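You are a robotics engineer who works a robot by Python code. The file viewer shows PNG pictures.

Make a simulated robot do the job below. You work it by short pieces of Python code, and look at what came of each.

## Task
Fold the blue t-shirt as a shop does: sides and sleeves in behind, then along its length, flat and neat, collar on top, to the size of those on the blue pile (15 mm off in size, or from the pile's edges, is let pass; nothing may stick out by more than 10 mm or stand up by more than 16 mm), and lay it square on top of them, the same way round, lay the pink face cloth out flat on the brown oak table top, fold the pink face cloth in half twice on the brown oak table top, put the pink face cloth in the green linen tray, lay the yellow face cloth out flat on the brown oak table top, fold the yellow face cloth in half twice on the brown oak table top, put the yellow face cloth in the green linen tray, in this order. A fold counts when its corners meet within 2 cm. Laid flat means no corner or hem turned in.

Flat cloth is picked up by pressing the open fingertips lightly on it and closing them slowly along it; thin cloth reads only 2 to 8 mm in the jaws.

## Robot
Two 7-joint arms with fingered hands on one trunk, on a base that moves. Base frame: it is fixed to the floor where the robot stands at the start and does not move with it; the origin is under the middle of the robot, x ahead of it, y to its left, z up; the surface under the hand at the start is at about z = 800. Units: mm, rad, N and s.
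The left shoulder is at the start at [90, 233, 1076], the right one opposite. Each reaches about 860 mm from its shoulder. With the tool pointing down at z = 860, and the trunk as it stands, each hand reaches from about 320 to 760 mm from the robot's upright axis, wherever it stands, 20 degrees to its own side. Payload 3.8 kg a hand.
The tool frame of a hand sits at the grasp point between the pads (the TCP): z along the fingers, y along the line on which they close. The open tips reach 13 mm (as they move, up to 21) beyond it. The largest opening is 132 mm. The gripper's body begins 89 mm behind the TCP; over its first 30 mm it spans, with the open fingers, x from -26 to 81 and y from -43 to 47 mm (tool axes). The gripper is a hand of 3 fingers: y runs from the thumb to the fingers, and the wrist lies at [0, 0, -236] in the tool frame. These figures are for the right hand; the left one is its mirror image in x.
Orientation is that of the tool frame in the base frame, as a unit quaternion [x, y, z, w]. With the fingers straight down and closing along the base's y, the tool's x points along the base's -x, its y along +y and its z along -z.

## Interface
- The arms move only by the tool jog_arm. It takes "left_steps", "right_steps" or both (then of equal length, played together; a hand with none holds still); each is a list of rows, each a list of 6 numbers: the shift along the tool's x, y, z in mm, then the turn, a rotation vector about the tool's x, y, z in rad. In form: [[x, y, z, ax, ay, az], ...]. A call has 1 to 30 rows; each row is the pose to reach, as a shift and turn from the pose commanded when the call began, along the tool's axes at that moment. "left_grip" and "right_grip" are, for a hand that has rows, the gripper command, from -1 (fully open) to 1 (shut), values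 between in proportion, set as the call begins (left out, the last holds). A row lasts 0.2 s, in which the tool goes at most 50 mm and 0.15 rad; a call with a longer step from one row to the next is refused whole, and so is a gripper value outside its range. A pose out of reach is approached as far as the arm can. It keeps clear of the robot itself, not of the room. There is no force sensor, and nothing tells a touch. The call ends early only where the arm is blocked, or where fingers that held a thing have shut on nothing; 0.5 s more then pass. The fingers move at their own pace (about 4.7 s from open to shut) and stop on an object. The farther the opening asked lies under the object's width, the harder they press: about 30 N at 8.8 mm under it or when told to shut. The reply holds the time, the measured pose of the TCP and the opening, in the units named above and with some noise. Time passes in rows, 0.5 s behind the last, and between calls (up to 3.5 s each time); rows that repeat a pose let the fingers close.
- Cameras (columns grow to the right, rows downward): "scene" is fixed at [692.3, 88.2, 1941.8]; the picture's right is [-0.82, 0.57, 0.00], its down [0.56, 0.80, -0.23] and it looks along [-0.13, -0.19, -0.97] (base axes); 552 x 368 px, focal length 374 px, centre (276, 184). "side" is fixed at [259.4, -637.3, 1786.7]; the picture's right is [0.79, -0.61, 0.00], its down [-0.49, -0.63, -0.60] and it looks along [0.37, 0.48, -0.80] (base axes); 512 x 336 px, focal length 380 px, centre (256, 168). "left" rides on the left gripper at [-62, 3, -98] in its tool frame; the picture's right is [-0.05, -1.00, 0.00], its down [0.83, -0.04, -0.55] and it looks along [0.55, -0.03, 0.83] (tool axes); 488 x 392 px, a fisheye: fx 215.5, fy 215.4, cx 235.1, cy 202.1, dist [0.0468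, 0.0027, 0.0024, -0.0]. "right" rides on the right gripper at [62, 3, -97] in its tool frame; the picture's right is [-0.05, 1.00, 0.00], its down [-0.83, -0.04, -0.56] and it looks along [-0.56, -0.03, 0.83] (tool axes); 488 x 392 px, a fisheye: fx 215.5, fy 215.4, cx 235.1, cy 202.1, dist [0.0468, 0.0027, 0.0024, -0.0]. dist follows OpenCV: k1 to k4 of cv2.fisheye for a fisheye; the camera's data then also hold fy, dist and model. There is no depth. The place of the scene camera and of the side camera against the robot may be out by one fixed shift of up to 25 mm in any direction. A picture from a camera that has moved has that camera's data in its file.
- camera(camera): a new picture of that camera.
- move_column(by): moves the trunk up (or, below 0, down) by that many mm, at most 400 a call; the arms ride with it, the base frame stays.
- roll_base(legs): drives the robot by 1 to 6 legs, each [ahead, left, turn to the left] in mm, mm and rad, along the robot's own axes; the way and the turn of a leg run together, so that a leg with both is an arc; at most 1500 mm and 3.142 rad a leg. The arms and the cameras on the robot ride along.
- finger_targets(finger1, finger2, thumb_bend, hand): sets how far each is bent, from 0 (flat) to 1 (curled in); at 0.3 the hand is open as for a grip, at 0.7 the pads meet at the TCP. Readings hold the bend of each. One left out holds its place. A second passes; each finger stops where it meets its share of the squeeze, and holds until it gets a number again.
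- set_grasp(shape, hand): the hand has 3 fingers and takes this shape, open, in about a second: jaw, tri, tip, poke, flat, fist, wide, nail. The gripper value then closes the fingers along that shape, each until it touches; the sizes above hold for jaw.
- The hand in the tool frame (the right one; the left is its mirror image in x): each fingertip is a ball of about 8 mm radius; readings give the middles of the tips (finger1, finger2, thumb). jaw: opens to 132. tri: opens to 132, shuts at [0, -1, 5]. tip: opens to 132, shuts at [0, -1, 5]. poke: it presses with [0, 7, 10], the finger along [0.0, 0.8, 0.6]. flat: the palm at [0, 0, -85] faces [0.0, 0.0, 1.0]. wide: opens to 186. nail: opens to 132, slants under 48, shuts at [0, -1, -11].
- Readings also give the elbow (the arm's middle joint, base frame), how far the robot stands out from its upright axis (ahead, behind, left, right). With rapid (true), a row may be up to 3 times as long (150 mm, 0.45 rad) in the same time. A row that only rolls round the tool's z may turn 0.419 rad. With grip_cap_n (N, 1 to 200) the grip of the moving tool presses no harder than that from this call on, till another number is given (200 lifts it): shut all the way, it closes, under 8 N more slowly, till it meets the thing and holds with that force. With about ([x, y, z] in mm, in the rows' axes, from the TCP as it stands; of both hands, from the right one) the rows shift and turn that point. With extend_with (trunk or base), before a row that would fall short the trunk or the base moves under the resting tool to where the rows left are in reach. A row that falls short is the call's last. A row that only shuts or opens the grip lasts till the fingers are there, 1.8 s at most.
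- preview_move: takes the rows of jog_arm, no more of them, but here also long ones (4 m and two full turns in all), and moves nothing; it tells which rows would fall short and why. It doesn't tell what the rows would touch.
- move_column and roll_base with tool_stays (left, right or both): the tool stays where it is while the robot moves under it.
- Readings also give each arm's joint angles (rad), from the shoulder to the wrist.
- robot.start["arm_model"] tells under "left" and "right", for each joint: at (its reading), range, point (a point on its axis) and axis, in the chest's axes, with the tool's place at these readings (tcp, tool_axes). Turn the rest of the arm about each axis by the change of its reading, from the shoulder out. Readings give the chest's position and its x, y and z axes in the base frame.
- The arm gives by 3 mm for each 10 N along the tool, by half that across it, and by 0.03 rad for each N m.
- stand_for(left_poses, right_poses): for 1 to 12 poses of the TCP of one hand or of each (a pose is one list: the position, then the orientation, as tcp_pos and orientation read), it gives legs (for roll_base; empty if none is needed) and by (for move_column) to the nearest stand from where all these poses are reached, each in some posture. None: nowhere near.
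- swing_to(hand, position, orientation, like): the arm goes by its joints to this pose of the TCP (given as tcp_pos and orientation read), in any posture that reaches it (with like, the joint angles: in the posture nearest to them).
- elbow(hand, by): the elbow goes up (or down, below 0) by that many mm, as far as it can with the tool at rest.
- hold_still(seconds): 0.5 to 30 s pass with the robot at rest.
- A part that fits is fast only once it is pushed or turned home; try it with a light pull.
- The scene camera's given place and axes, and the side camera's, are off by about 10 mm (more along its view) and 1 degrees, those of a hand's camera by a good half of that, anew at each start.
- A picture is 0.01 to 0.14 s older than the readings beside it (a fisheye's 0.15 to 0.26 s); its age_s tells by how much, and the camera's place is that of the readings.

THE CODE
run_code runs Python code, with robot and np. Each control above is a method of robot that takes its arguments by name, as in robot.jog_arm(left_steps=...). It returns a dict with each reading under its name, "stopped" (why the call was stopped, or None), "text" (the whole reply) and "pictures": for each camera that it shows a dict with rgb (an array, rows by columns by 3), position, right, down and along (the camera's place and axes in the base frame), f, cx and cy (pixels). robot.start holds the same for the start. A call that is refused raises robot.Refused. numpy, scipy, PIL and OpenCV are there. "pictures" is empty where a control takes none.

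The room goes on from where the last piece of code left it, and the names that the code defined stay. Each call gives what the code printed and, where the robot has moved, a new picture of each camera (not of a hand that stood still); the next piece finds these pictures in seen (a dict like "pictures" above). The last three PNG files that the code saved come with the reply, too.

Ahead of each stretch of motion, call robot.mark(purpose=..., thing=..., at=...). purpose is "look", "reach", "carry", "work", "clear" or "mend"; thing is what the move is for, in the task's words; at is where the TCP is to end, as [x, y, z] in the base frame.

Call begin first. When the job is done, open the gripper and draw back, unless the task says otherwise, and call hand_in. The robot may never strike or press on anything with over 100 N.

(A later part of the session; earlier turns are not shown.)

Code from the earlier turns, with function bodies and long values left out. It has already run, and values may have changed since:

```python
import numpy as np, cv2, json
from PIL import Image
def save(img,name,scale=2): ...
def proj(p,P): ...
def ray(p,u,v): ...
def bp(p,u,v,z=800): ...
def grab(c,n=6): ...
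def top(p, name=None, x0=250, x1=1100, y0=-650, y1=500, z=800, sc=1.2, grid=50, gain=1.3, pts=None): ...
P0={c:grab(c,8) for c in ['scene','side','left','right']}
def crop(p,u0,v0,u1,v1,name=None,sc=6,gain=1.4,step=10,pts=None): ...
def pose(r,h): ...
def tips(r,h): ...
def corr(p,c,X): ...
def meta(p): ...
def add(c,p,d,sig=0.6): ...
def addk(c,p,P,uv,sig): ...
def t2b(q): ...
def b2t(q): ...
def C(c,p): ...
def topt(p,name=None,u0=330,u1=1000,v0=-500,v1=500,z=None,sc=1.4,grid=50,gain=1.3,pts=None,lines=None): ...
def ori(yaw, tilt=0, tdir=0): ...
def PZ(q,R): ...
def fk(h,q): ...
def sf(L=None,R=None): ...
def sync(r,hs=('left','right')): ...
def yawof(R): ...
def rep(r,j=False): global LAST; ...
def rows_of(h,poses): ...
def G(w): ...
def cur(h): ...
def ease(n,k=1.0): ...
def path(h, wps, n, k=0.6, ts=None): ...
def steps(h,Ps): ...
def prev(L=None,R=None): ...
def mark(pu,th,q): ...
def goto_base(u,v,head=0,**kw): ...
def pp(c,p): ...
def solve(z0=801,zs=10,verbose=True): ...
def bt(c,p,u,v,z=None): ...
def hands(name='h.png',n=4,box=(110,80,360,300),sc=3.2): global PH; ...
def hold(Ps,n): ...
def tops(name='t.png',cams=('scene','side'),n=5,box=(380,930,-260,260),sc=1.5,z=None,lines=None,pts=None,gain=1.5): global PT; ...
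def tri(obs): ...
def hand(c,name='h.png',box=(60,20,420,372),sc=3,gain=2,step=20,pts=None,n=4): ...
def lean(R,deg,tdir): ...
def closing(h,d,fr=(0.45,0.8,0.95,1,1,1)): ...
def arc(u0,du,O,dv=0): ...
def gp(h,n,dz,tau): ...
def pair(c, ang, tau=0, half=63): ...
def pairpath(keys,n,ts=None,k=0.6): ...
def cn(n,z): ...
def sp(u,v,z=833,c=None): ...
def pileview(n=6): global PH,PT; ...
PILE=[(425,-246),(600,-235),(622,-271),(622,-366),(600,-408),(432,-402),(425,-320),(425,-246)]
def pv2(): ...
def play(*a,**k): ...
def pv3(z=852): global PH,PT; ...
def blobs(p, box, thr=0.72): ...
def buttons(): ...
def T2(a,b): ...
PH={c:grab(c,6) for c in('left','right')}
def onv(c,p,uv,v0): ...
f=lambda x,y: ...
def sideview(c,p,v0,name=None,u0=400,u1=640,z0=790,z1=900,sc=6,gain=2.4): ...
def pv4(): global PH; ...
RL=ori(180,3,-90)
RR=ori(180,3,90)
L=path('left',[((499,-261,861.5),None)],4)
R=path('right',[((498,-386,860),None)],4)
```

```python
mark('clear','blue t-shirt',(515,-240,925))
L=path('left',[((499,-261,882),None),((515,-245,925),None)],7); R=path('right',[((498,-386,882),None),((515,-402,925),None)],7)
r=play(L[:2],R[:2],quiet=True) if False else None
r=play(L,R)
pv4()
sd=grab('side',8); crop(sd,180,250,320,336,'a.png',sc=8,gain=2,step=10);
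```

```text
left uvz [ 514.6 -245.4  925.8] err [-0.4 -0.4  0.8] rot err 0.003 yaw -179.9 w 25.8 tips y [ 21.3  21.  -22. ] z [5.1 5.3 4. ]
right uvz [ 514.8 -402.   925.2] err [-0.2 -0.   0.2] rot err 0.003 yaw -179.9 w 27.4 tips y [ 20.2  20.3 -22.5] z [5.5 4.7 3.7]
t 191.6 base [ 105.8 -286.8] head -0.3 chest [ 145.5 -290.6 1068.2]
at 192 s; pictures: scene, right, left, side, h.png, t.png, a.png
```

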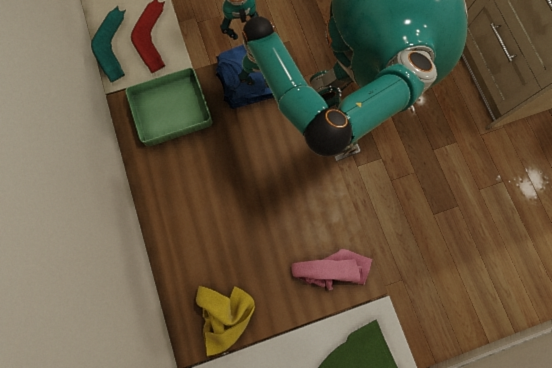

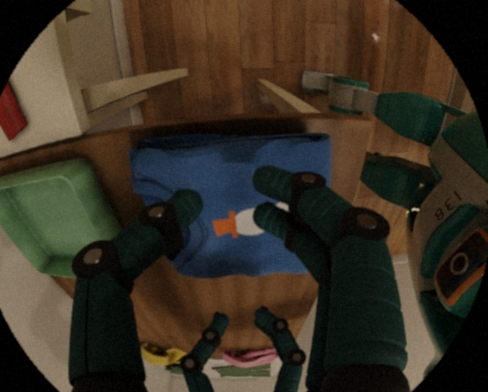

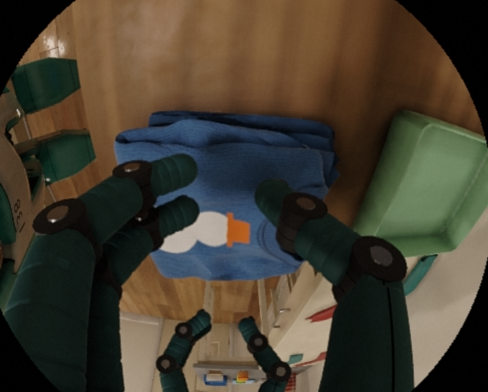

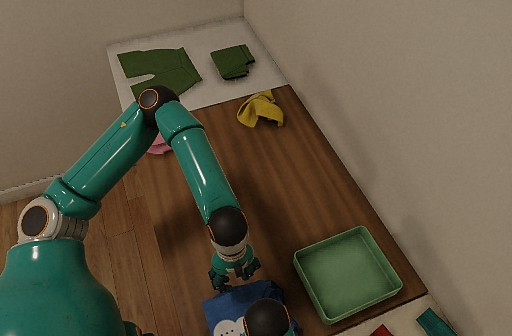

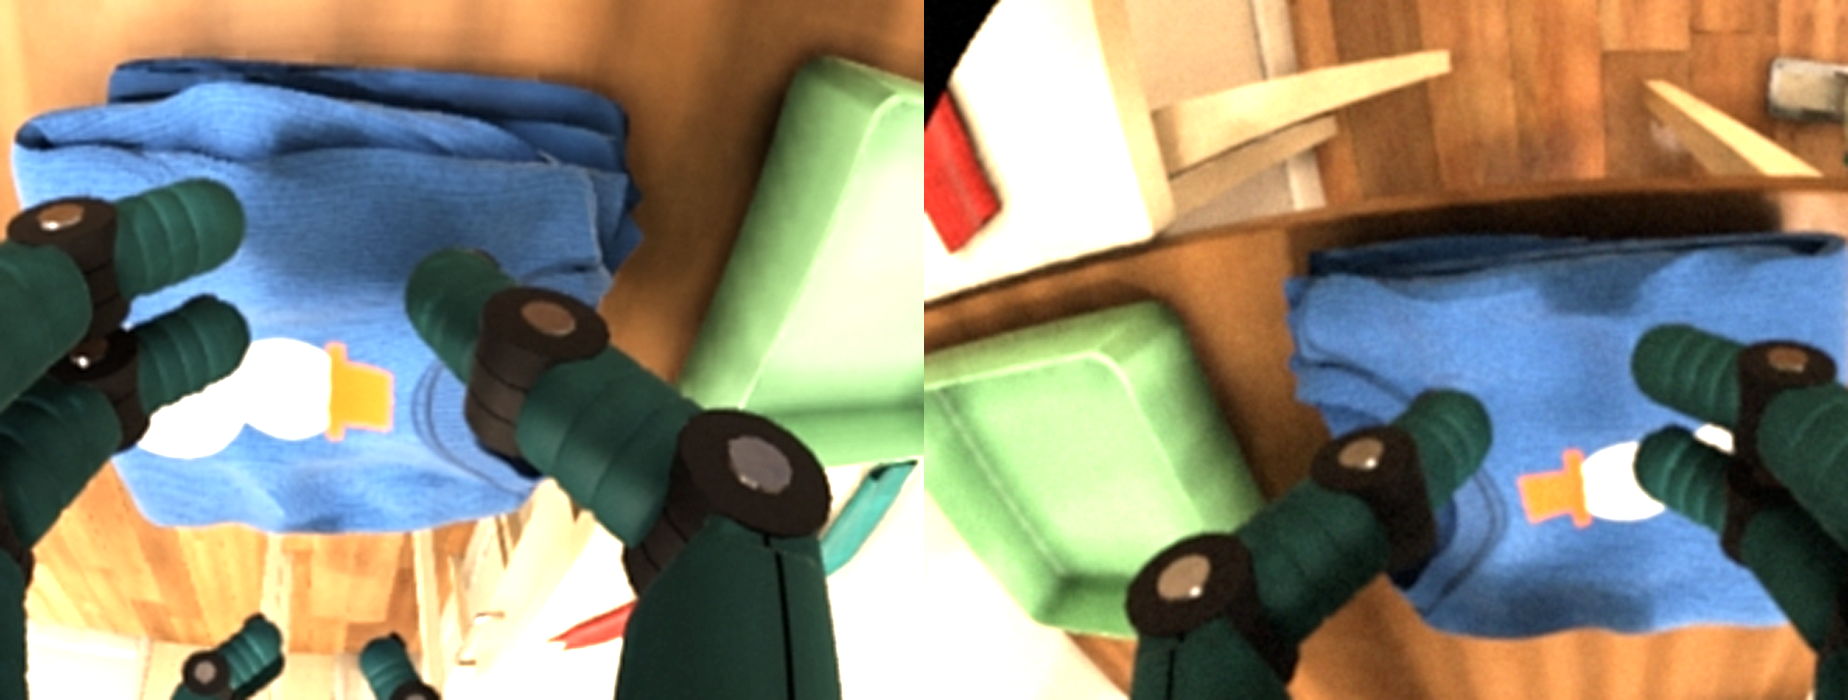

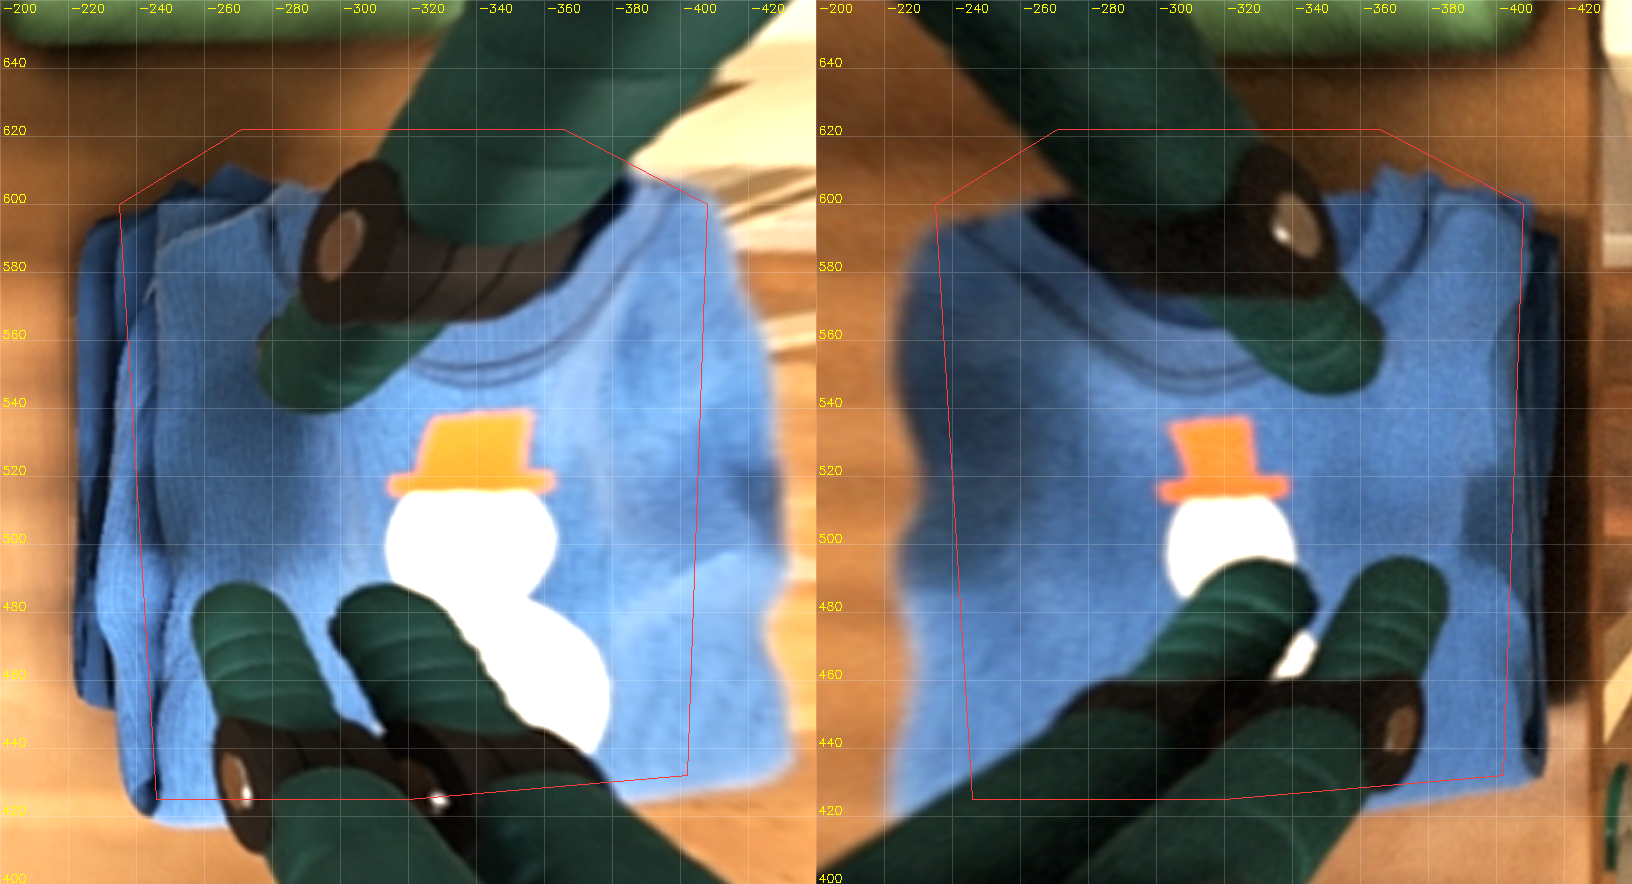

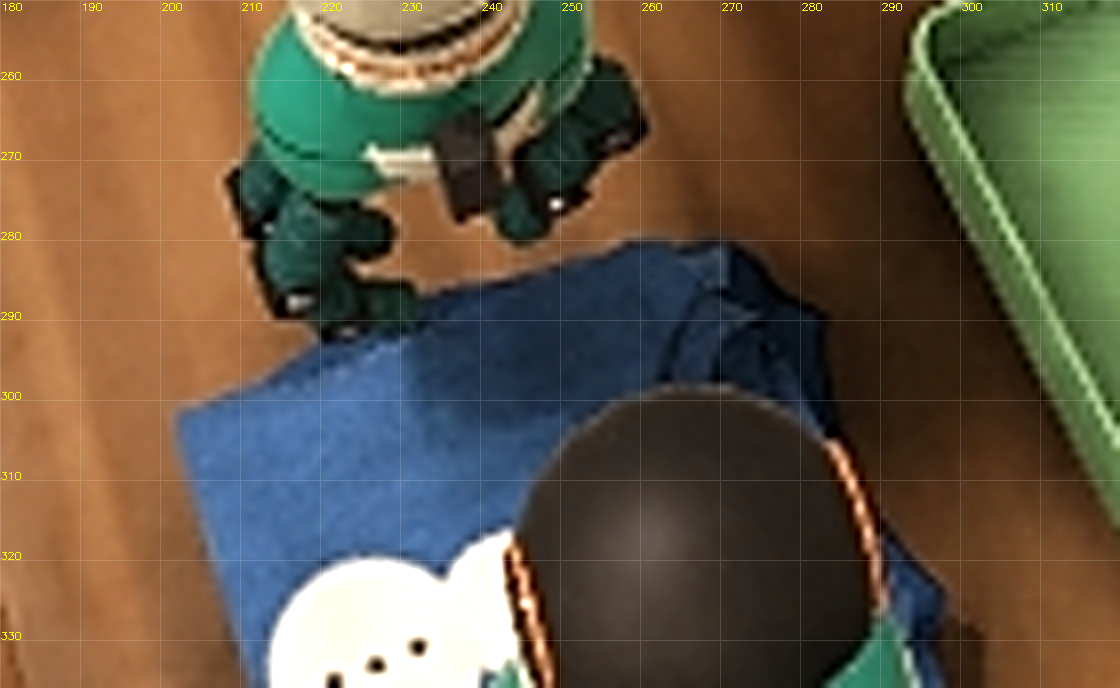

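```python
mark('work','blue t-shirt shoulders',(581,-256,863))
L=path('left',[((552,-262,895),None),((561,-263,878),None),((562,-263,862.5),None)],8); R=path('right',[((560,-392,895),None),((569,-391,877),None),((570,-391,860),None)],8)
r=play(L,R)
L=path('left',[((581,-256,862.5),None)],6); R=path('right',[((584,-389,860),None)],6)
r=play(L,R)
pv3()
```

```text
left uvz [ 561.7 -262.6  863.3] err [-0.3  0.4  0.8] rot err 0.003 yaw -179.9 w 25.8 tips y [ 21.3  21.  -22. ] z [5.1 5.3 4. ]
right uvz [ 570.1 -391.3  860.5] err [ 0.1 -0.3  0.5] rot err 0.005 yaw -179.9 w 27.6 tips y [ 20.2  20.3 -22.5] z [5.5 4.7 3.7]
t 193.4 base [ 105.8 -286.8] head -0.3 chest [ 145.2 -290.4 1068.2]
left uvz [ 581.  -255.6  863.1] err [-0.   0.4  0.6] rot err 0.003 yaw -179.9 w 26.6 tips y [ 21.3  21.  -23. ] z [5.1 5.3 4.2]
right uvz [ 583.9 -389.   860.9] err [-0.1 -0.   0.9] rot err 0.005 yaw -179.9 w 27.2 tips y [ 20.6  20.3 -22.5] z [6.3 4.7 3.7]
t 195.4 base [ 105.8 -286.8] head -0.3 chest [ 145.6 -290.2 1066.2]
at 196 s; pictures: scene, right, left, side, h.png, t.png
```

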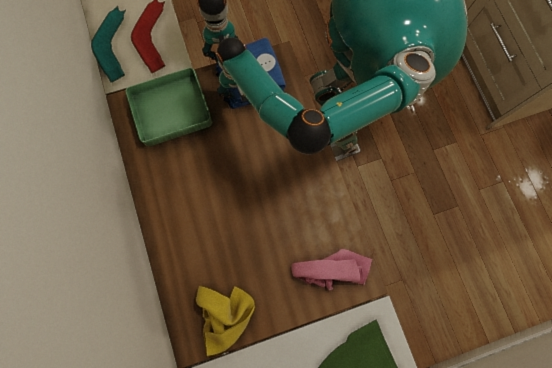

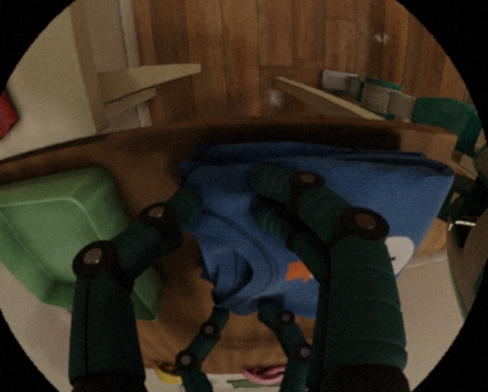

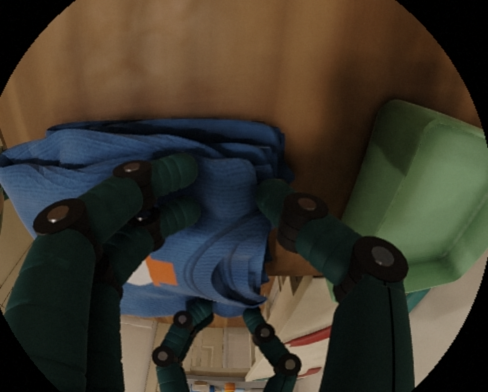

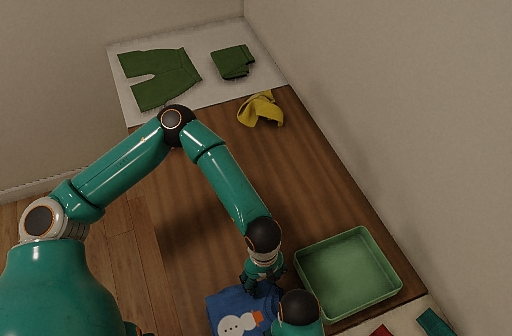

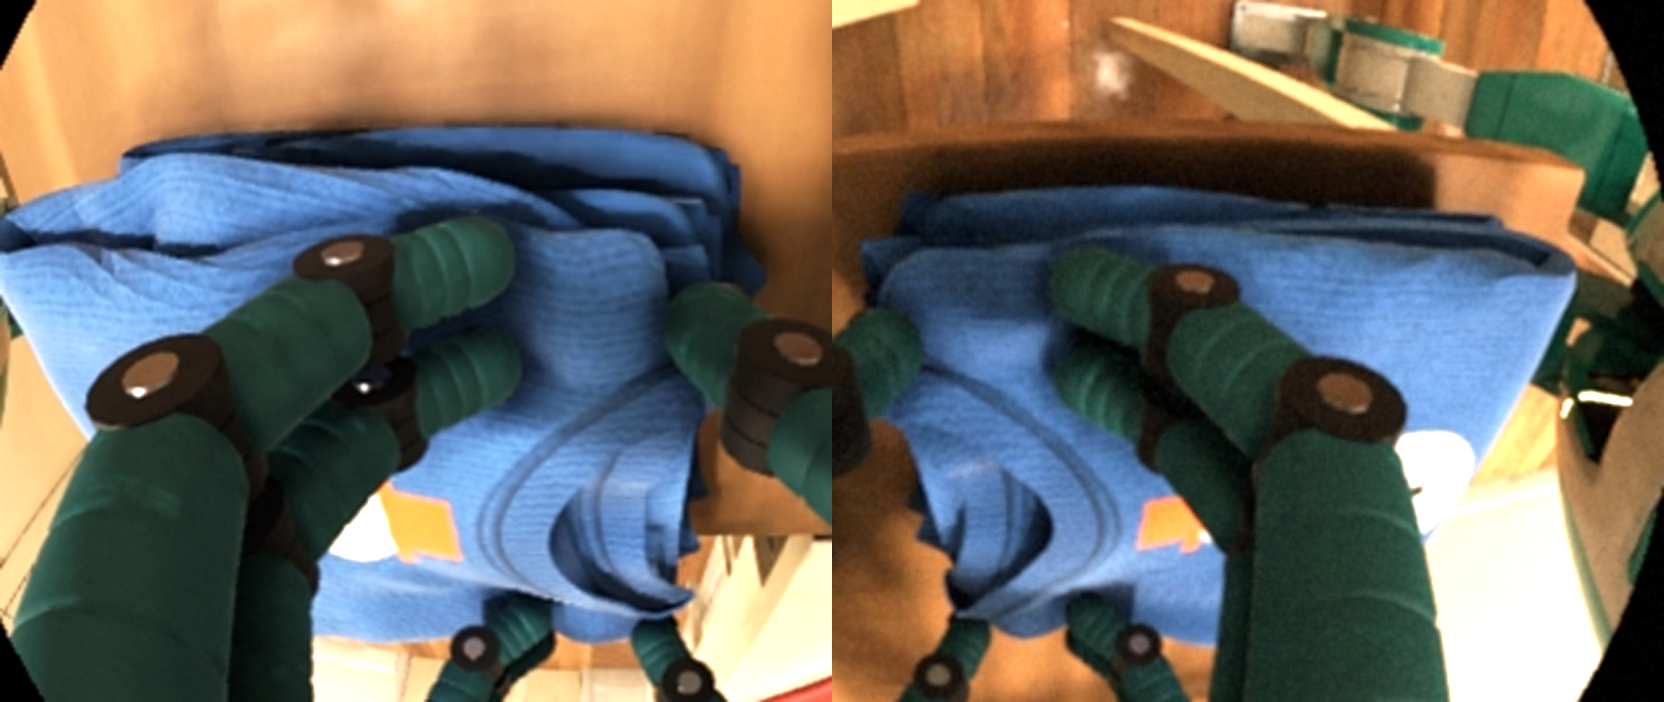

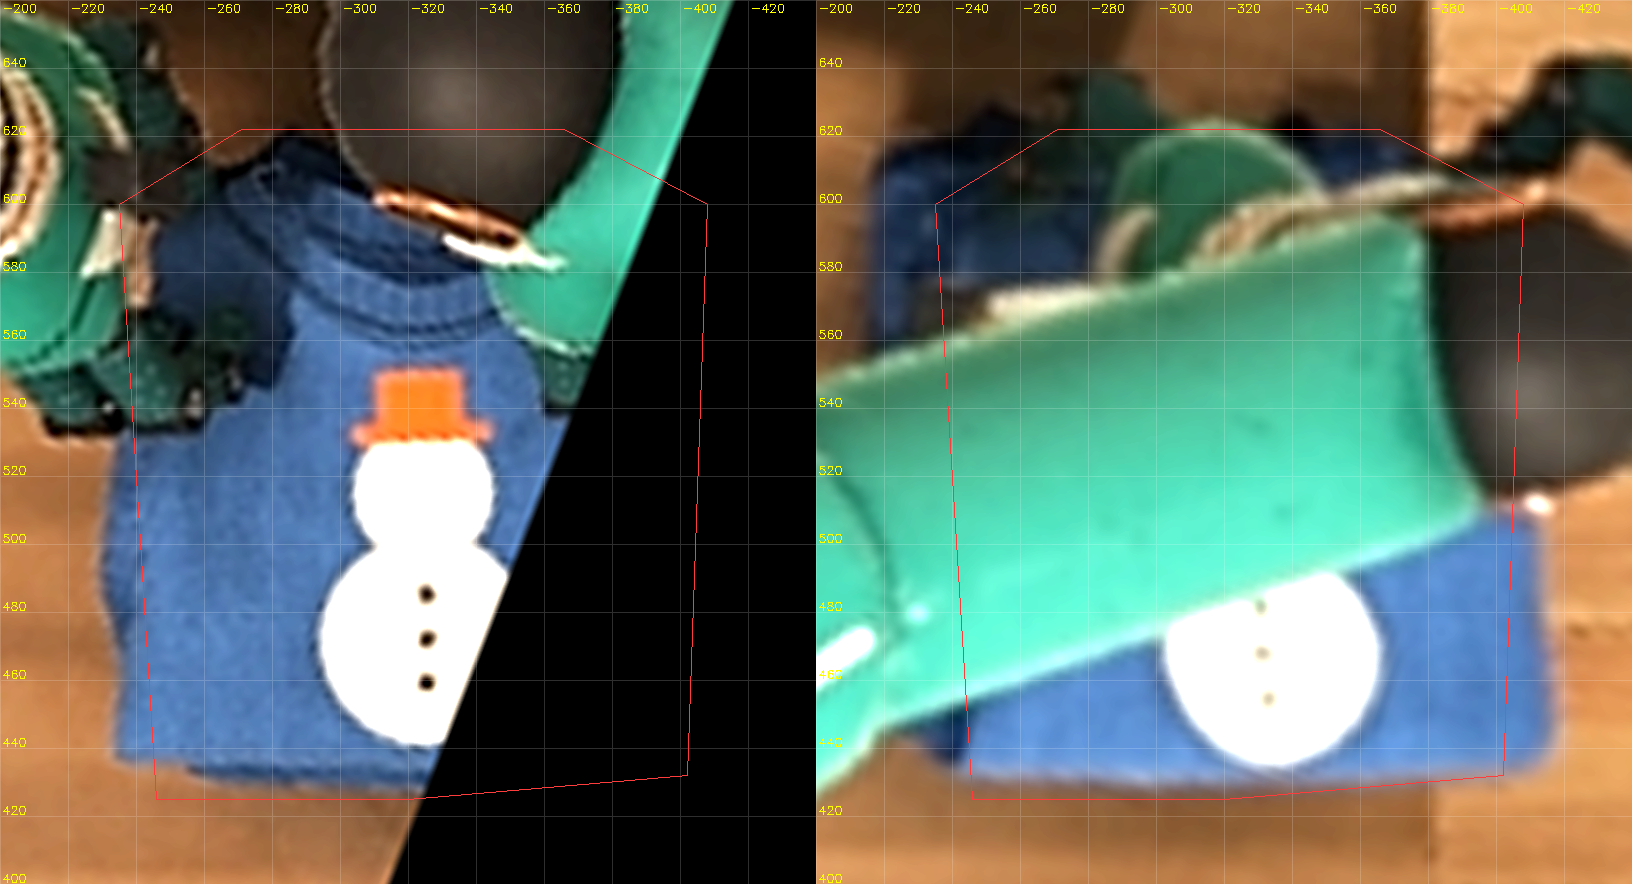

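```python
mark('clear','blue t-shirt',(575,-236,925))
L=path('left',[((581,-256,884),None),((570,-240,925),None)],8); R=path('right',[((584,-389,882),None),((570,-405,925),None)],8)
r=play(L[:4],R[:4],quiet=True); r=play(L[4:],R[4:],wl=60,wr=60)
pv4()
PT={c:grab(c,6) for c in('scene','side')}
Image.fromarray(np.hstack([topt(C(c,PT[c]),None,400,660,-440,-200,z=852,sc=3.4,grid=20,gain=2.3,lines=[PILE]) for c in('side','scene')])).save('a.png')
```

```text
left uvz [ 569.4 -239.9  925.2] err [-0.6  0.1  0.2] rot err 0.003 yaw -179.9 w 59.3 tips y [ 37.7  37.9 -39. ] z [5.  5.  3.8]
right uvz [ 570.2 -405.3  925.1] err [ 0.2 -0.3  0.1] rot err 0.005 yaw -179.9 w 59.3 tips y [ 37.   38.3 -39.8] z [5.5 5.2 3.4]
t 198.6 base [ 105.8 -286.8] head -0.3 chest [ 145.7 -290.3 1066.1]
at 199 s; pictures: scene, right, left, side, h.png, t.png, a.png
```

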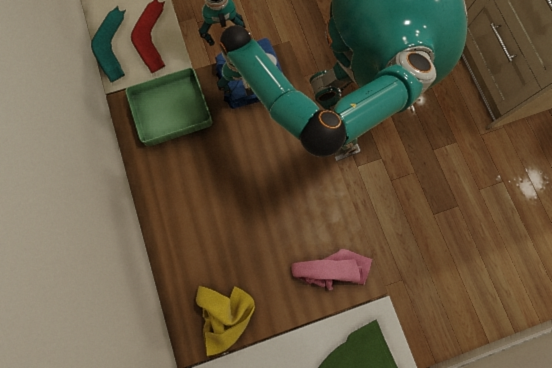

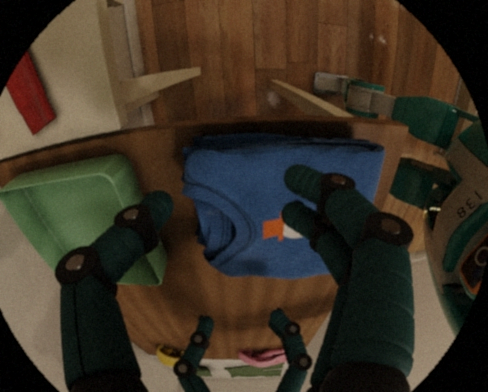

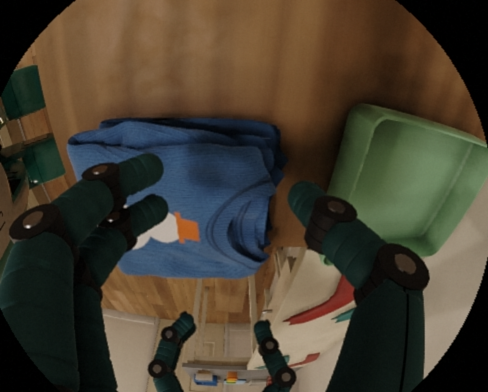

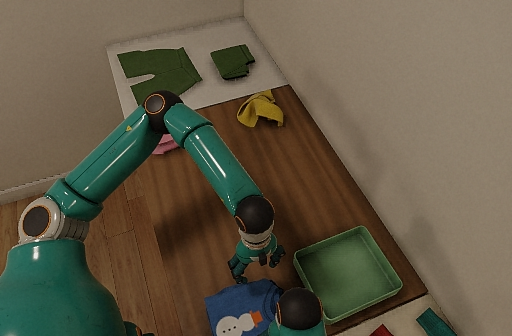

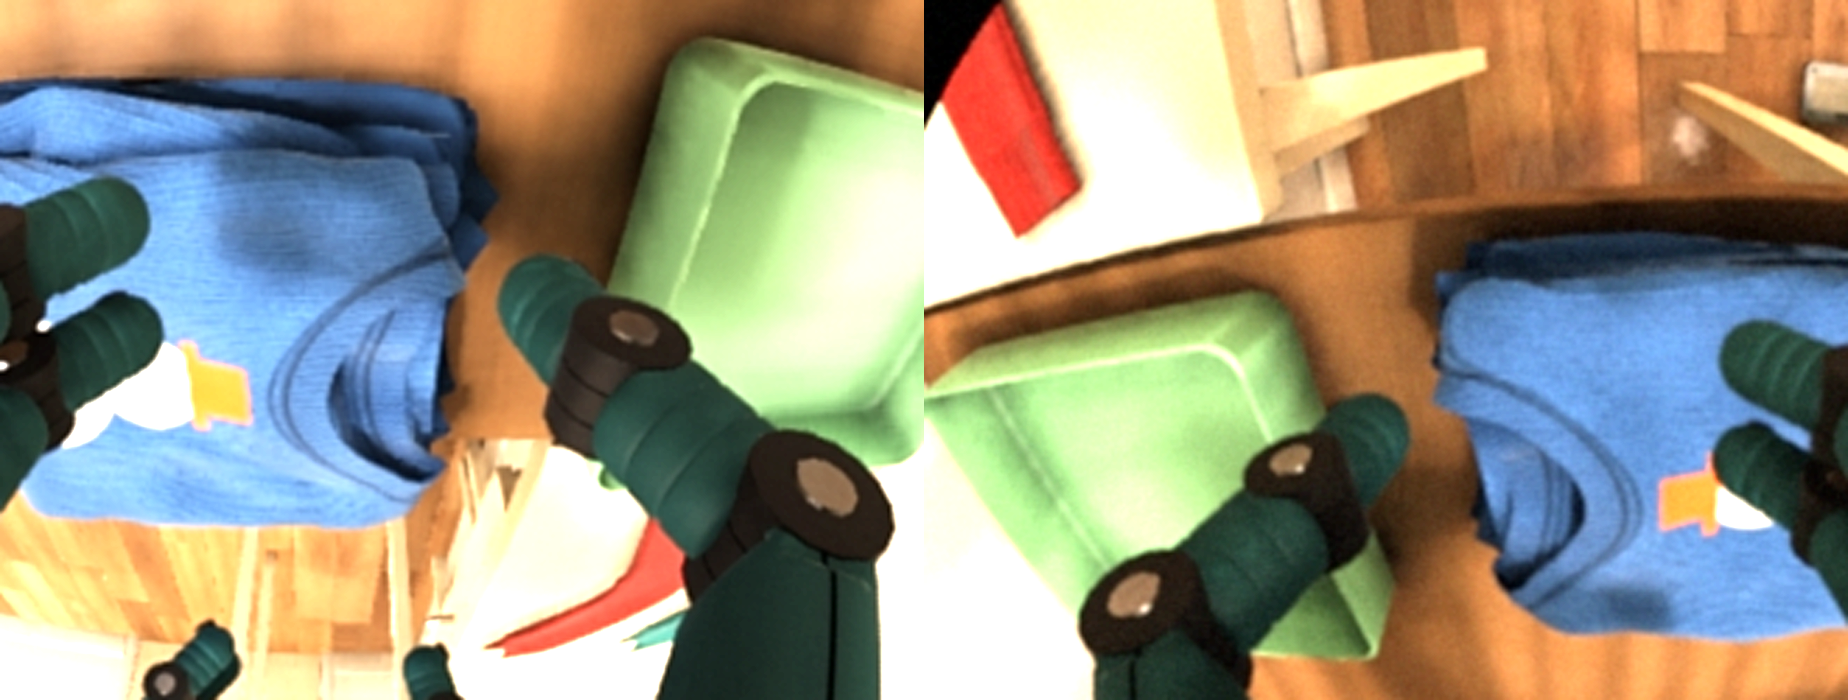

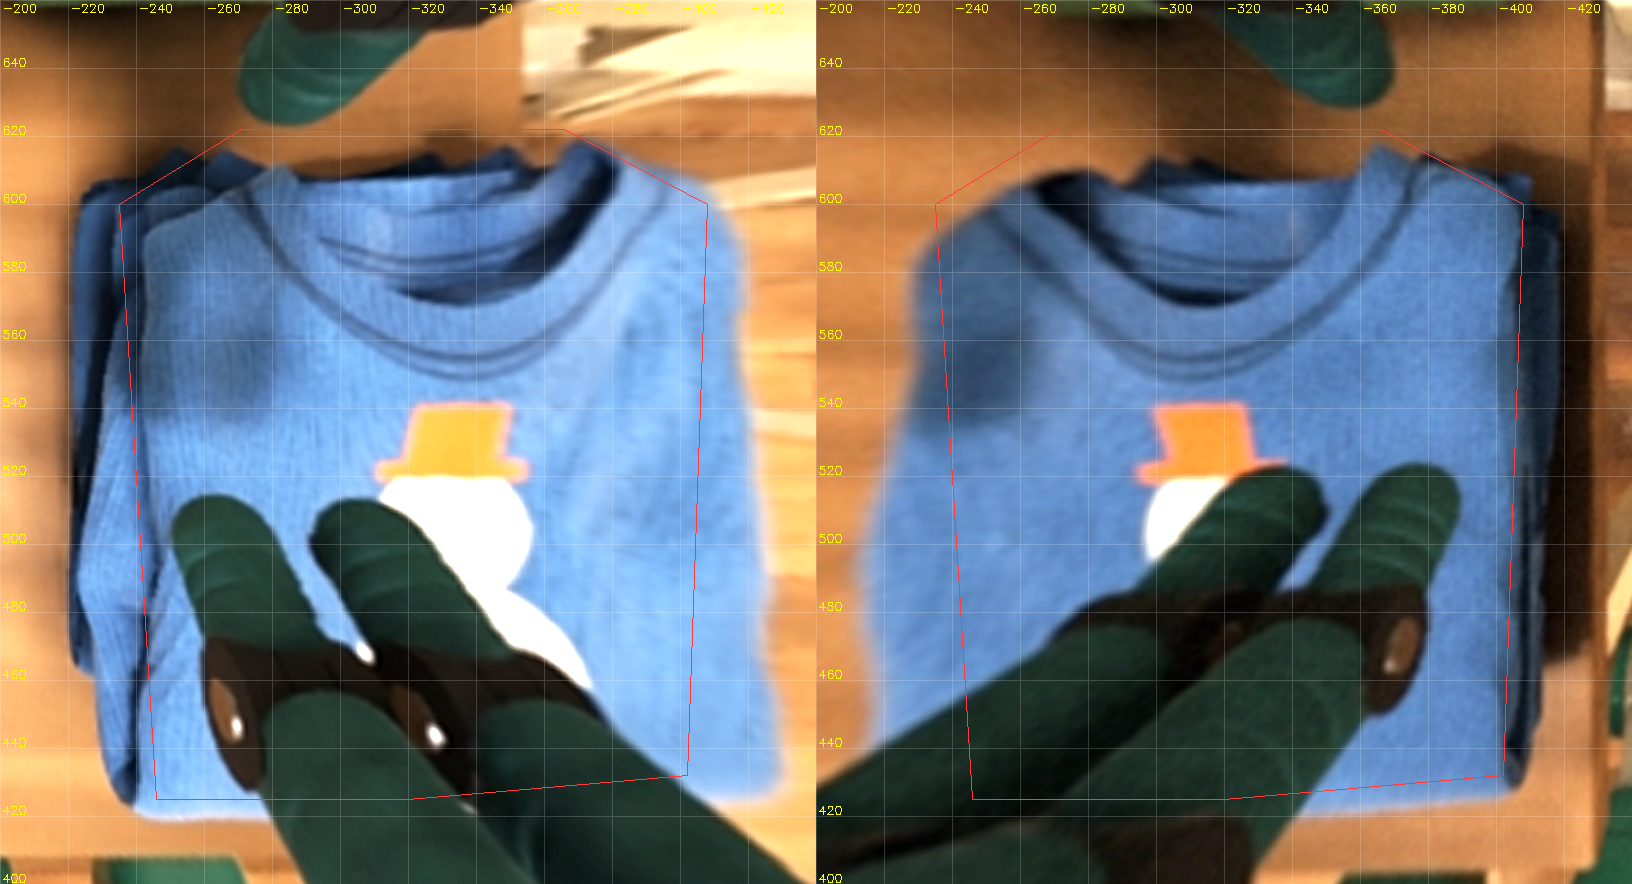

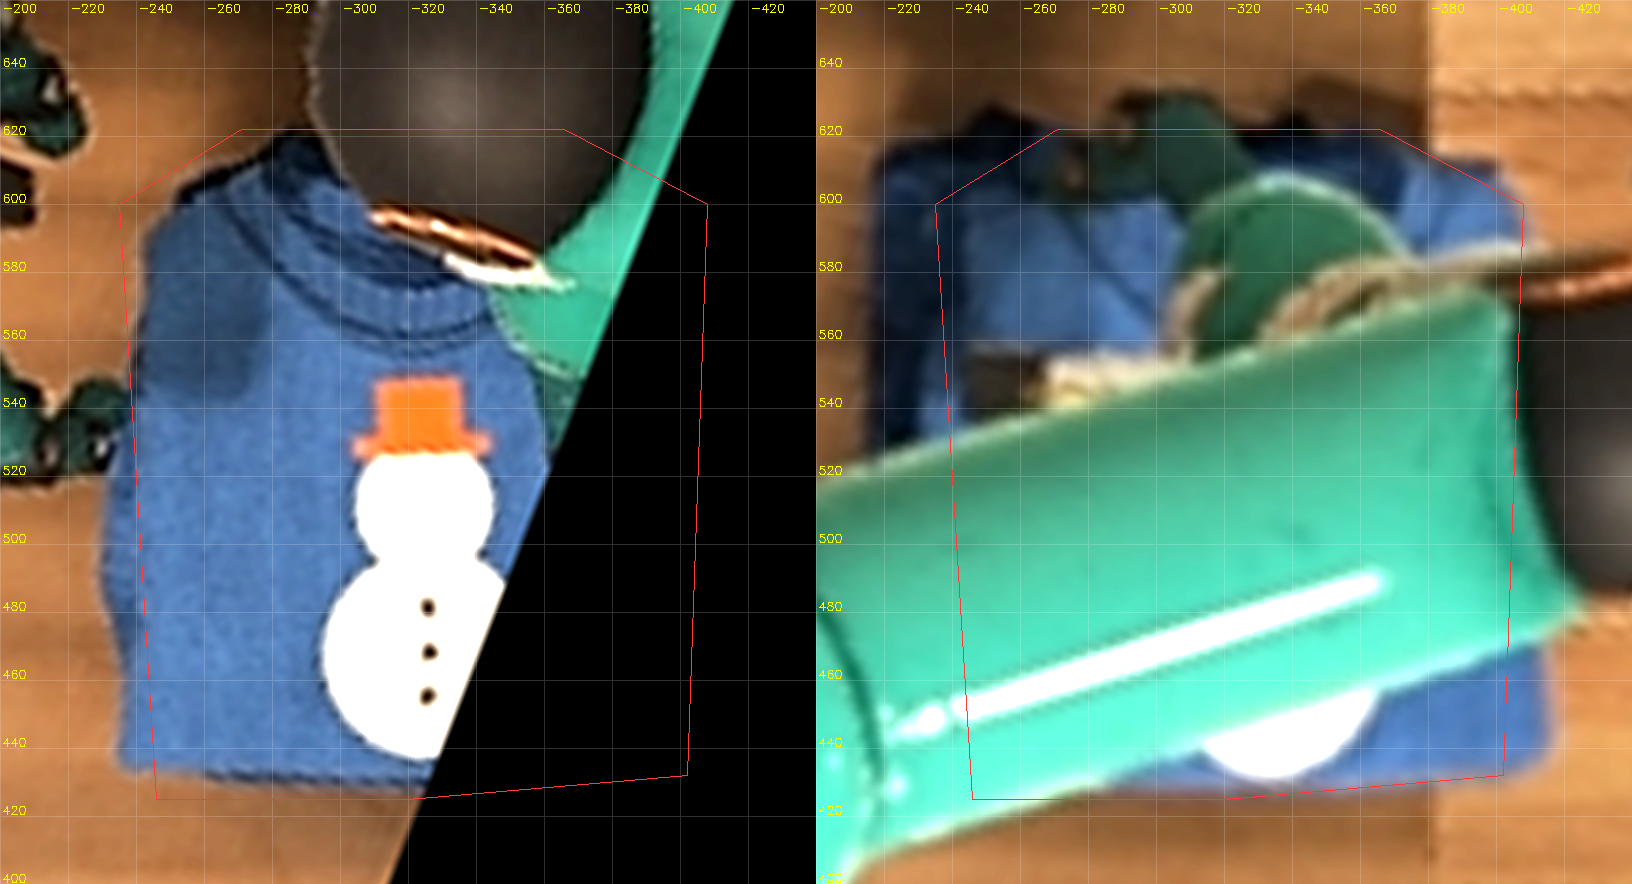

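```python
mark('mend','blue t-shirt bulging edge',(492,-236,851))
RL=ori(165,4,-90); RR=ori(180,6,90)
L=path('left',[((510,-208,905),RL),((492,-200,875),RL),((492,-200,851),RL)],11)
R=path('right',[((528,-365,905),RR),((520,-356,882),RR),((520,-356,862),RR)],11)
print(steps('left',L),steps('right',R))
r=play(L,R,wl=24,wr=26)
L=path('left',[((492,-237,851),None)],8)
L=hold(L,1)
r=play(L,None)
L=path('left',[((492,-214,857),None),((492,-210,875),None),((505,-220,905),ori(180,4,-90))],9)
R=path('right',[((520,-356,885),None),((520,-395,915),ori(180,3,90))],7); R=[cur('right')]*2+R
r=play(L,R)
pv4()
```

```text
(np.float64(19.310246732820502), 0.06480393105859378) (np.float64(14.660203345176845), 0.01319414050055076)
left uvz [ 491.6 -199.2  851.3] err [-0.4  0.8  0.3] rot err 0.007 yaw 165.3 w 22.4 tips y [ 19.7  19.7 -20.9] z [5.7 6.  3.3]
right uvz [ 519.7 -355.8  863.1] err [-0.3  0.2  1.1] rot err 0.004 yaw -180.0 w 25.5 tips y [ 21.5  21.8 -21.9] z [4.8 6.1 4.4]
t 201.1 base [ 105.8 -286.8] head -0.3 chest [ 145.5 -290.3 1066.3]
left uvz [ 492.  -235.9  852. ] err [-0.   1.1  1. ] rot err 0.010 yaw 165.6 w 24.5 tips y [ 19.7  19.9 -20.3] z [5.7 4.9 4.6]
right uvz [ 519.6 -356.1  862.8] err [-0.4 -0.1  0.8] rot err 0.004 yaw -180.0 w 24.7 tips y [ 20.5  21.2 -22.5] z [5.9 4.9 4. ]
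t 203.6 base [ 105.8 -286.8] head -0.3 chest [ 145.5 -290.  1066.3]
left uvz [ 504.9 -220.1  905.4] err [-0.1 -0.1  0.4] rot err 0.005 yaw -179.9 w 22.2 tips y [ 19.7  20.1 -20.6] z [5.7 6.7 4.4]
right uvz [ 519.7 -394.8  914.9] err [-0.3  0.2 -0.1] rot err 0.001 yaw 180.0 w 25.1 tips y [ 21.2  21.9 -22.5] z [5.1 5.1 4. ]
t 206.2 base [ 105.8 -286.8] head -0.3 chest [ 145.5 -290.4 1067.5]
at 206 s; pictures: scene, right, left, side, h.png, t.png
```

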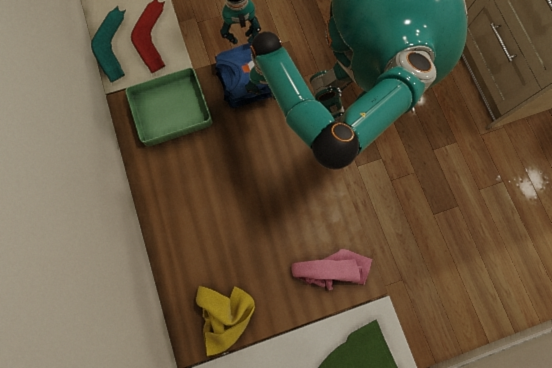

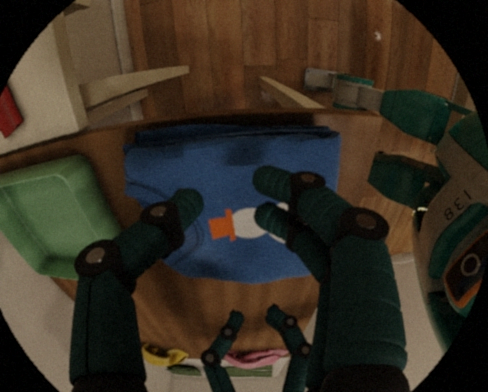

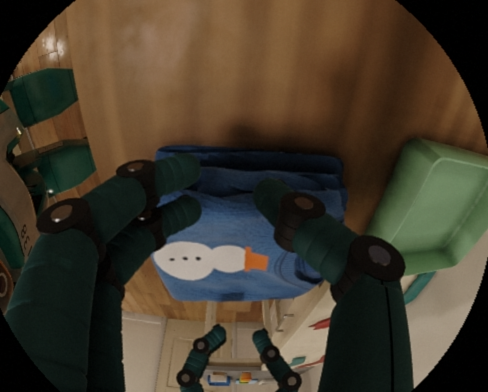

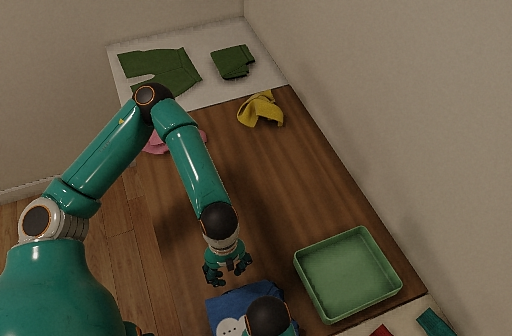

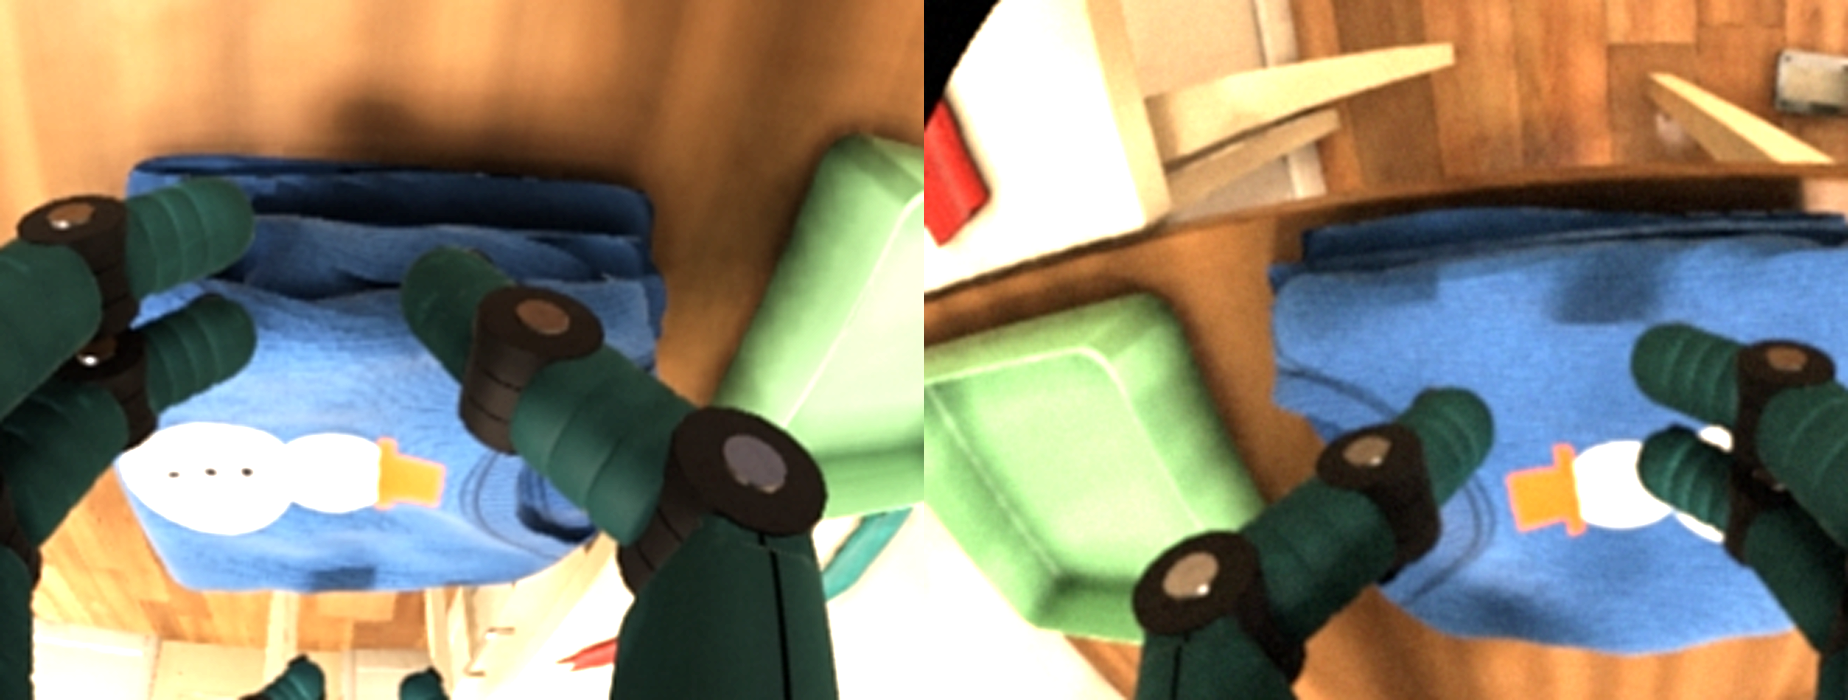

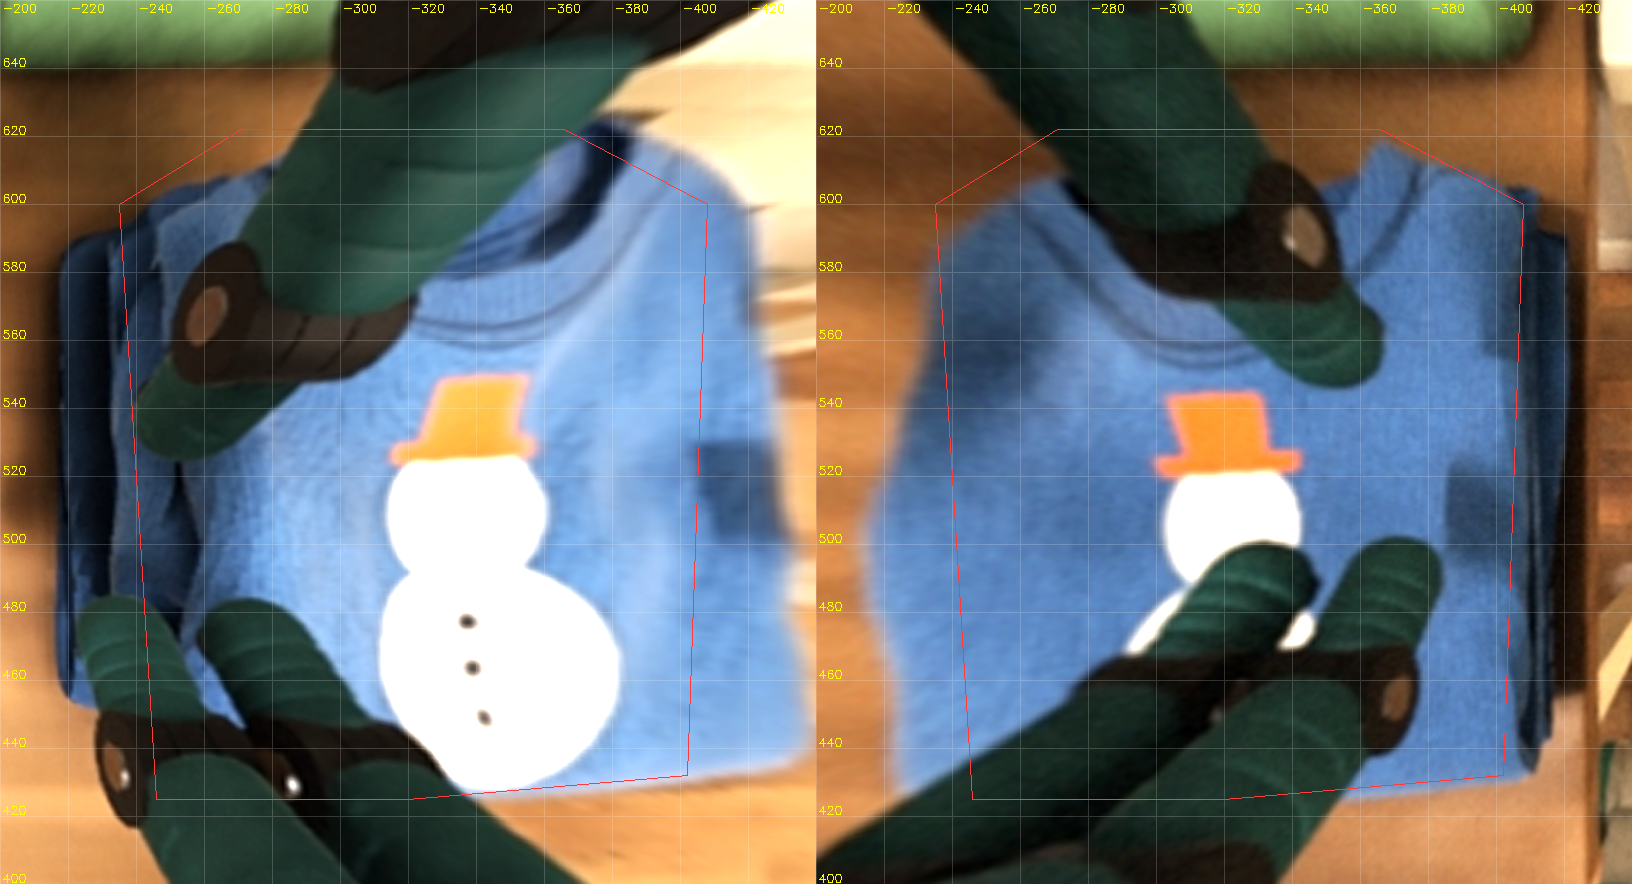

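```python
scn=grab('scene',12); sd=grab('side',12)
a=topt(C('scene',scn),None,340,640,230,450,z=812,sc=3.4,grid=20,gain=1.7)
b=topt(C('side',P0['side']),None,340,640,230,450,z=812,sc=3.4,grid=20,gain=1.7)
Image.fromarray(np.hstack([a,b])).save('t.png')
a=topt(C('scene',scn),None,690,940,220,460,z=812,sc=3.4,grid=20,gain=1.7)
b=topt(C('side',sd),None,690,940,220,460,z=812,sc=3.4,grid=20,gain=1.7)
Image.fromarray(np.hstack([a,b])).save('a.png')
```

```text
at 206 s; pictures: t.png, a.png
```

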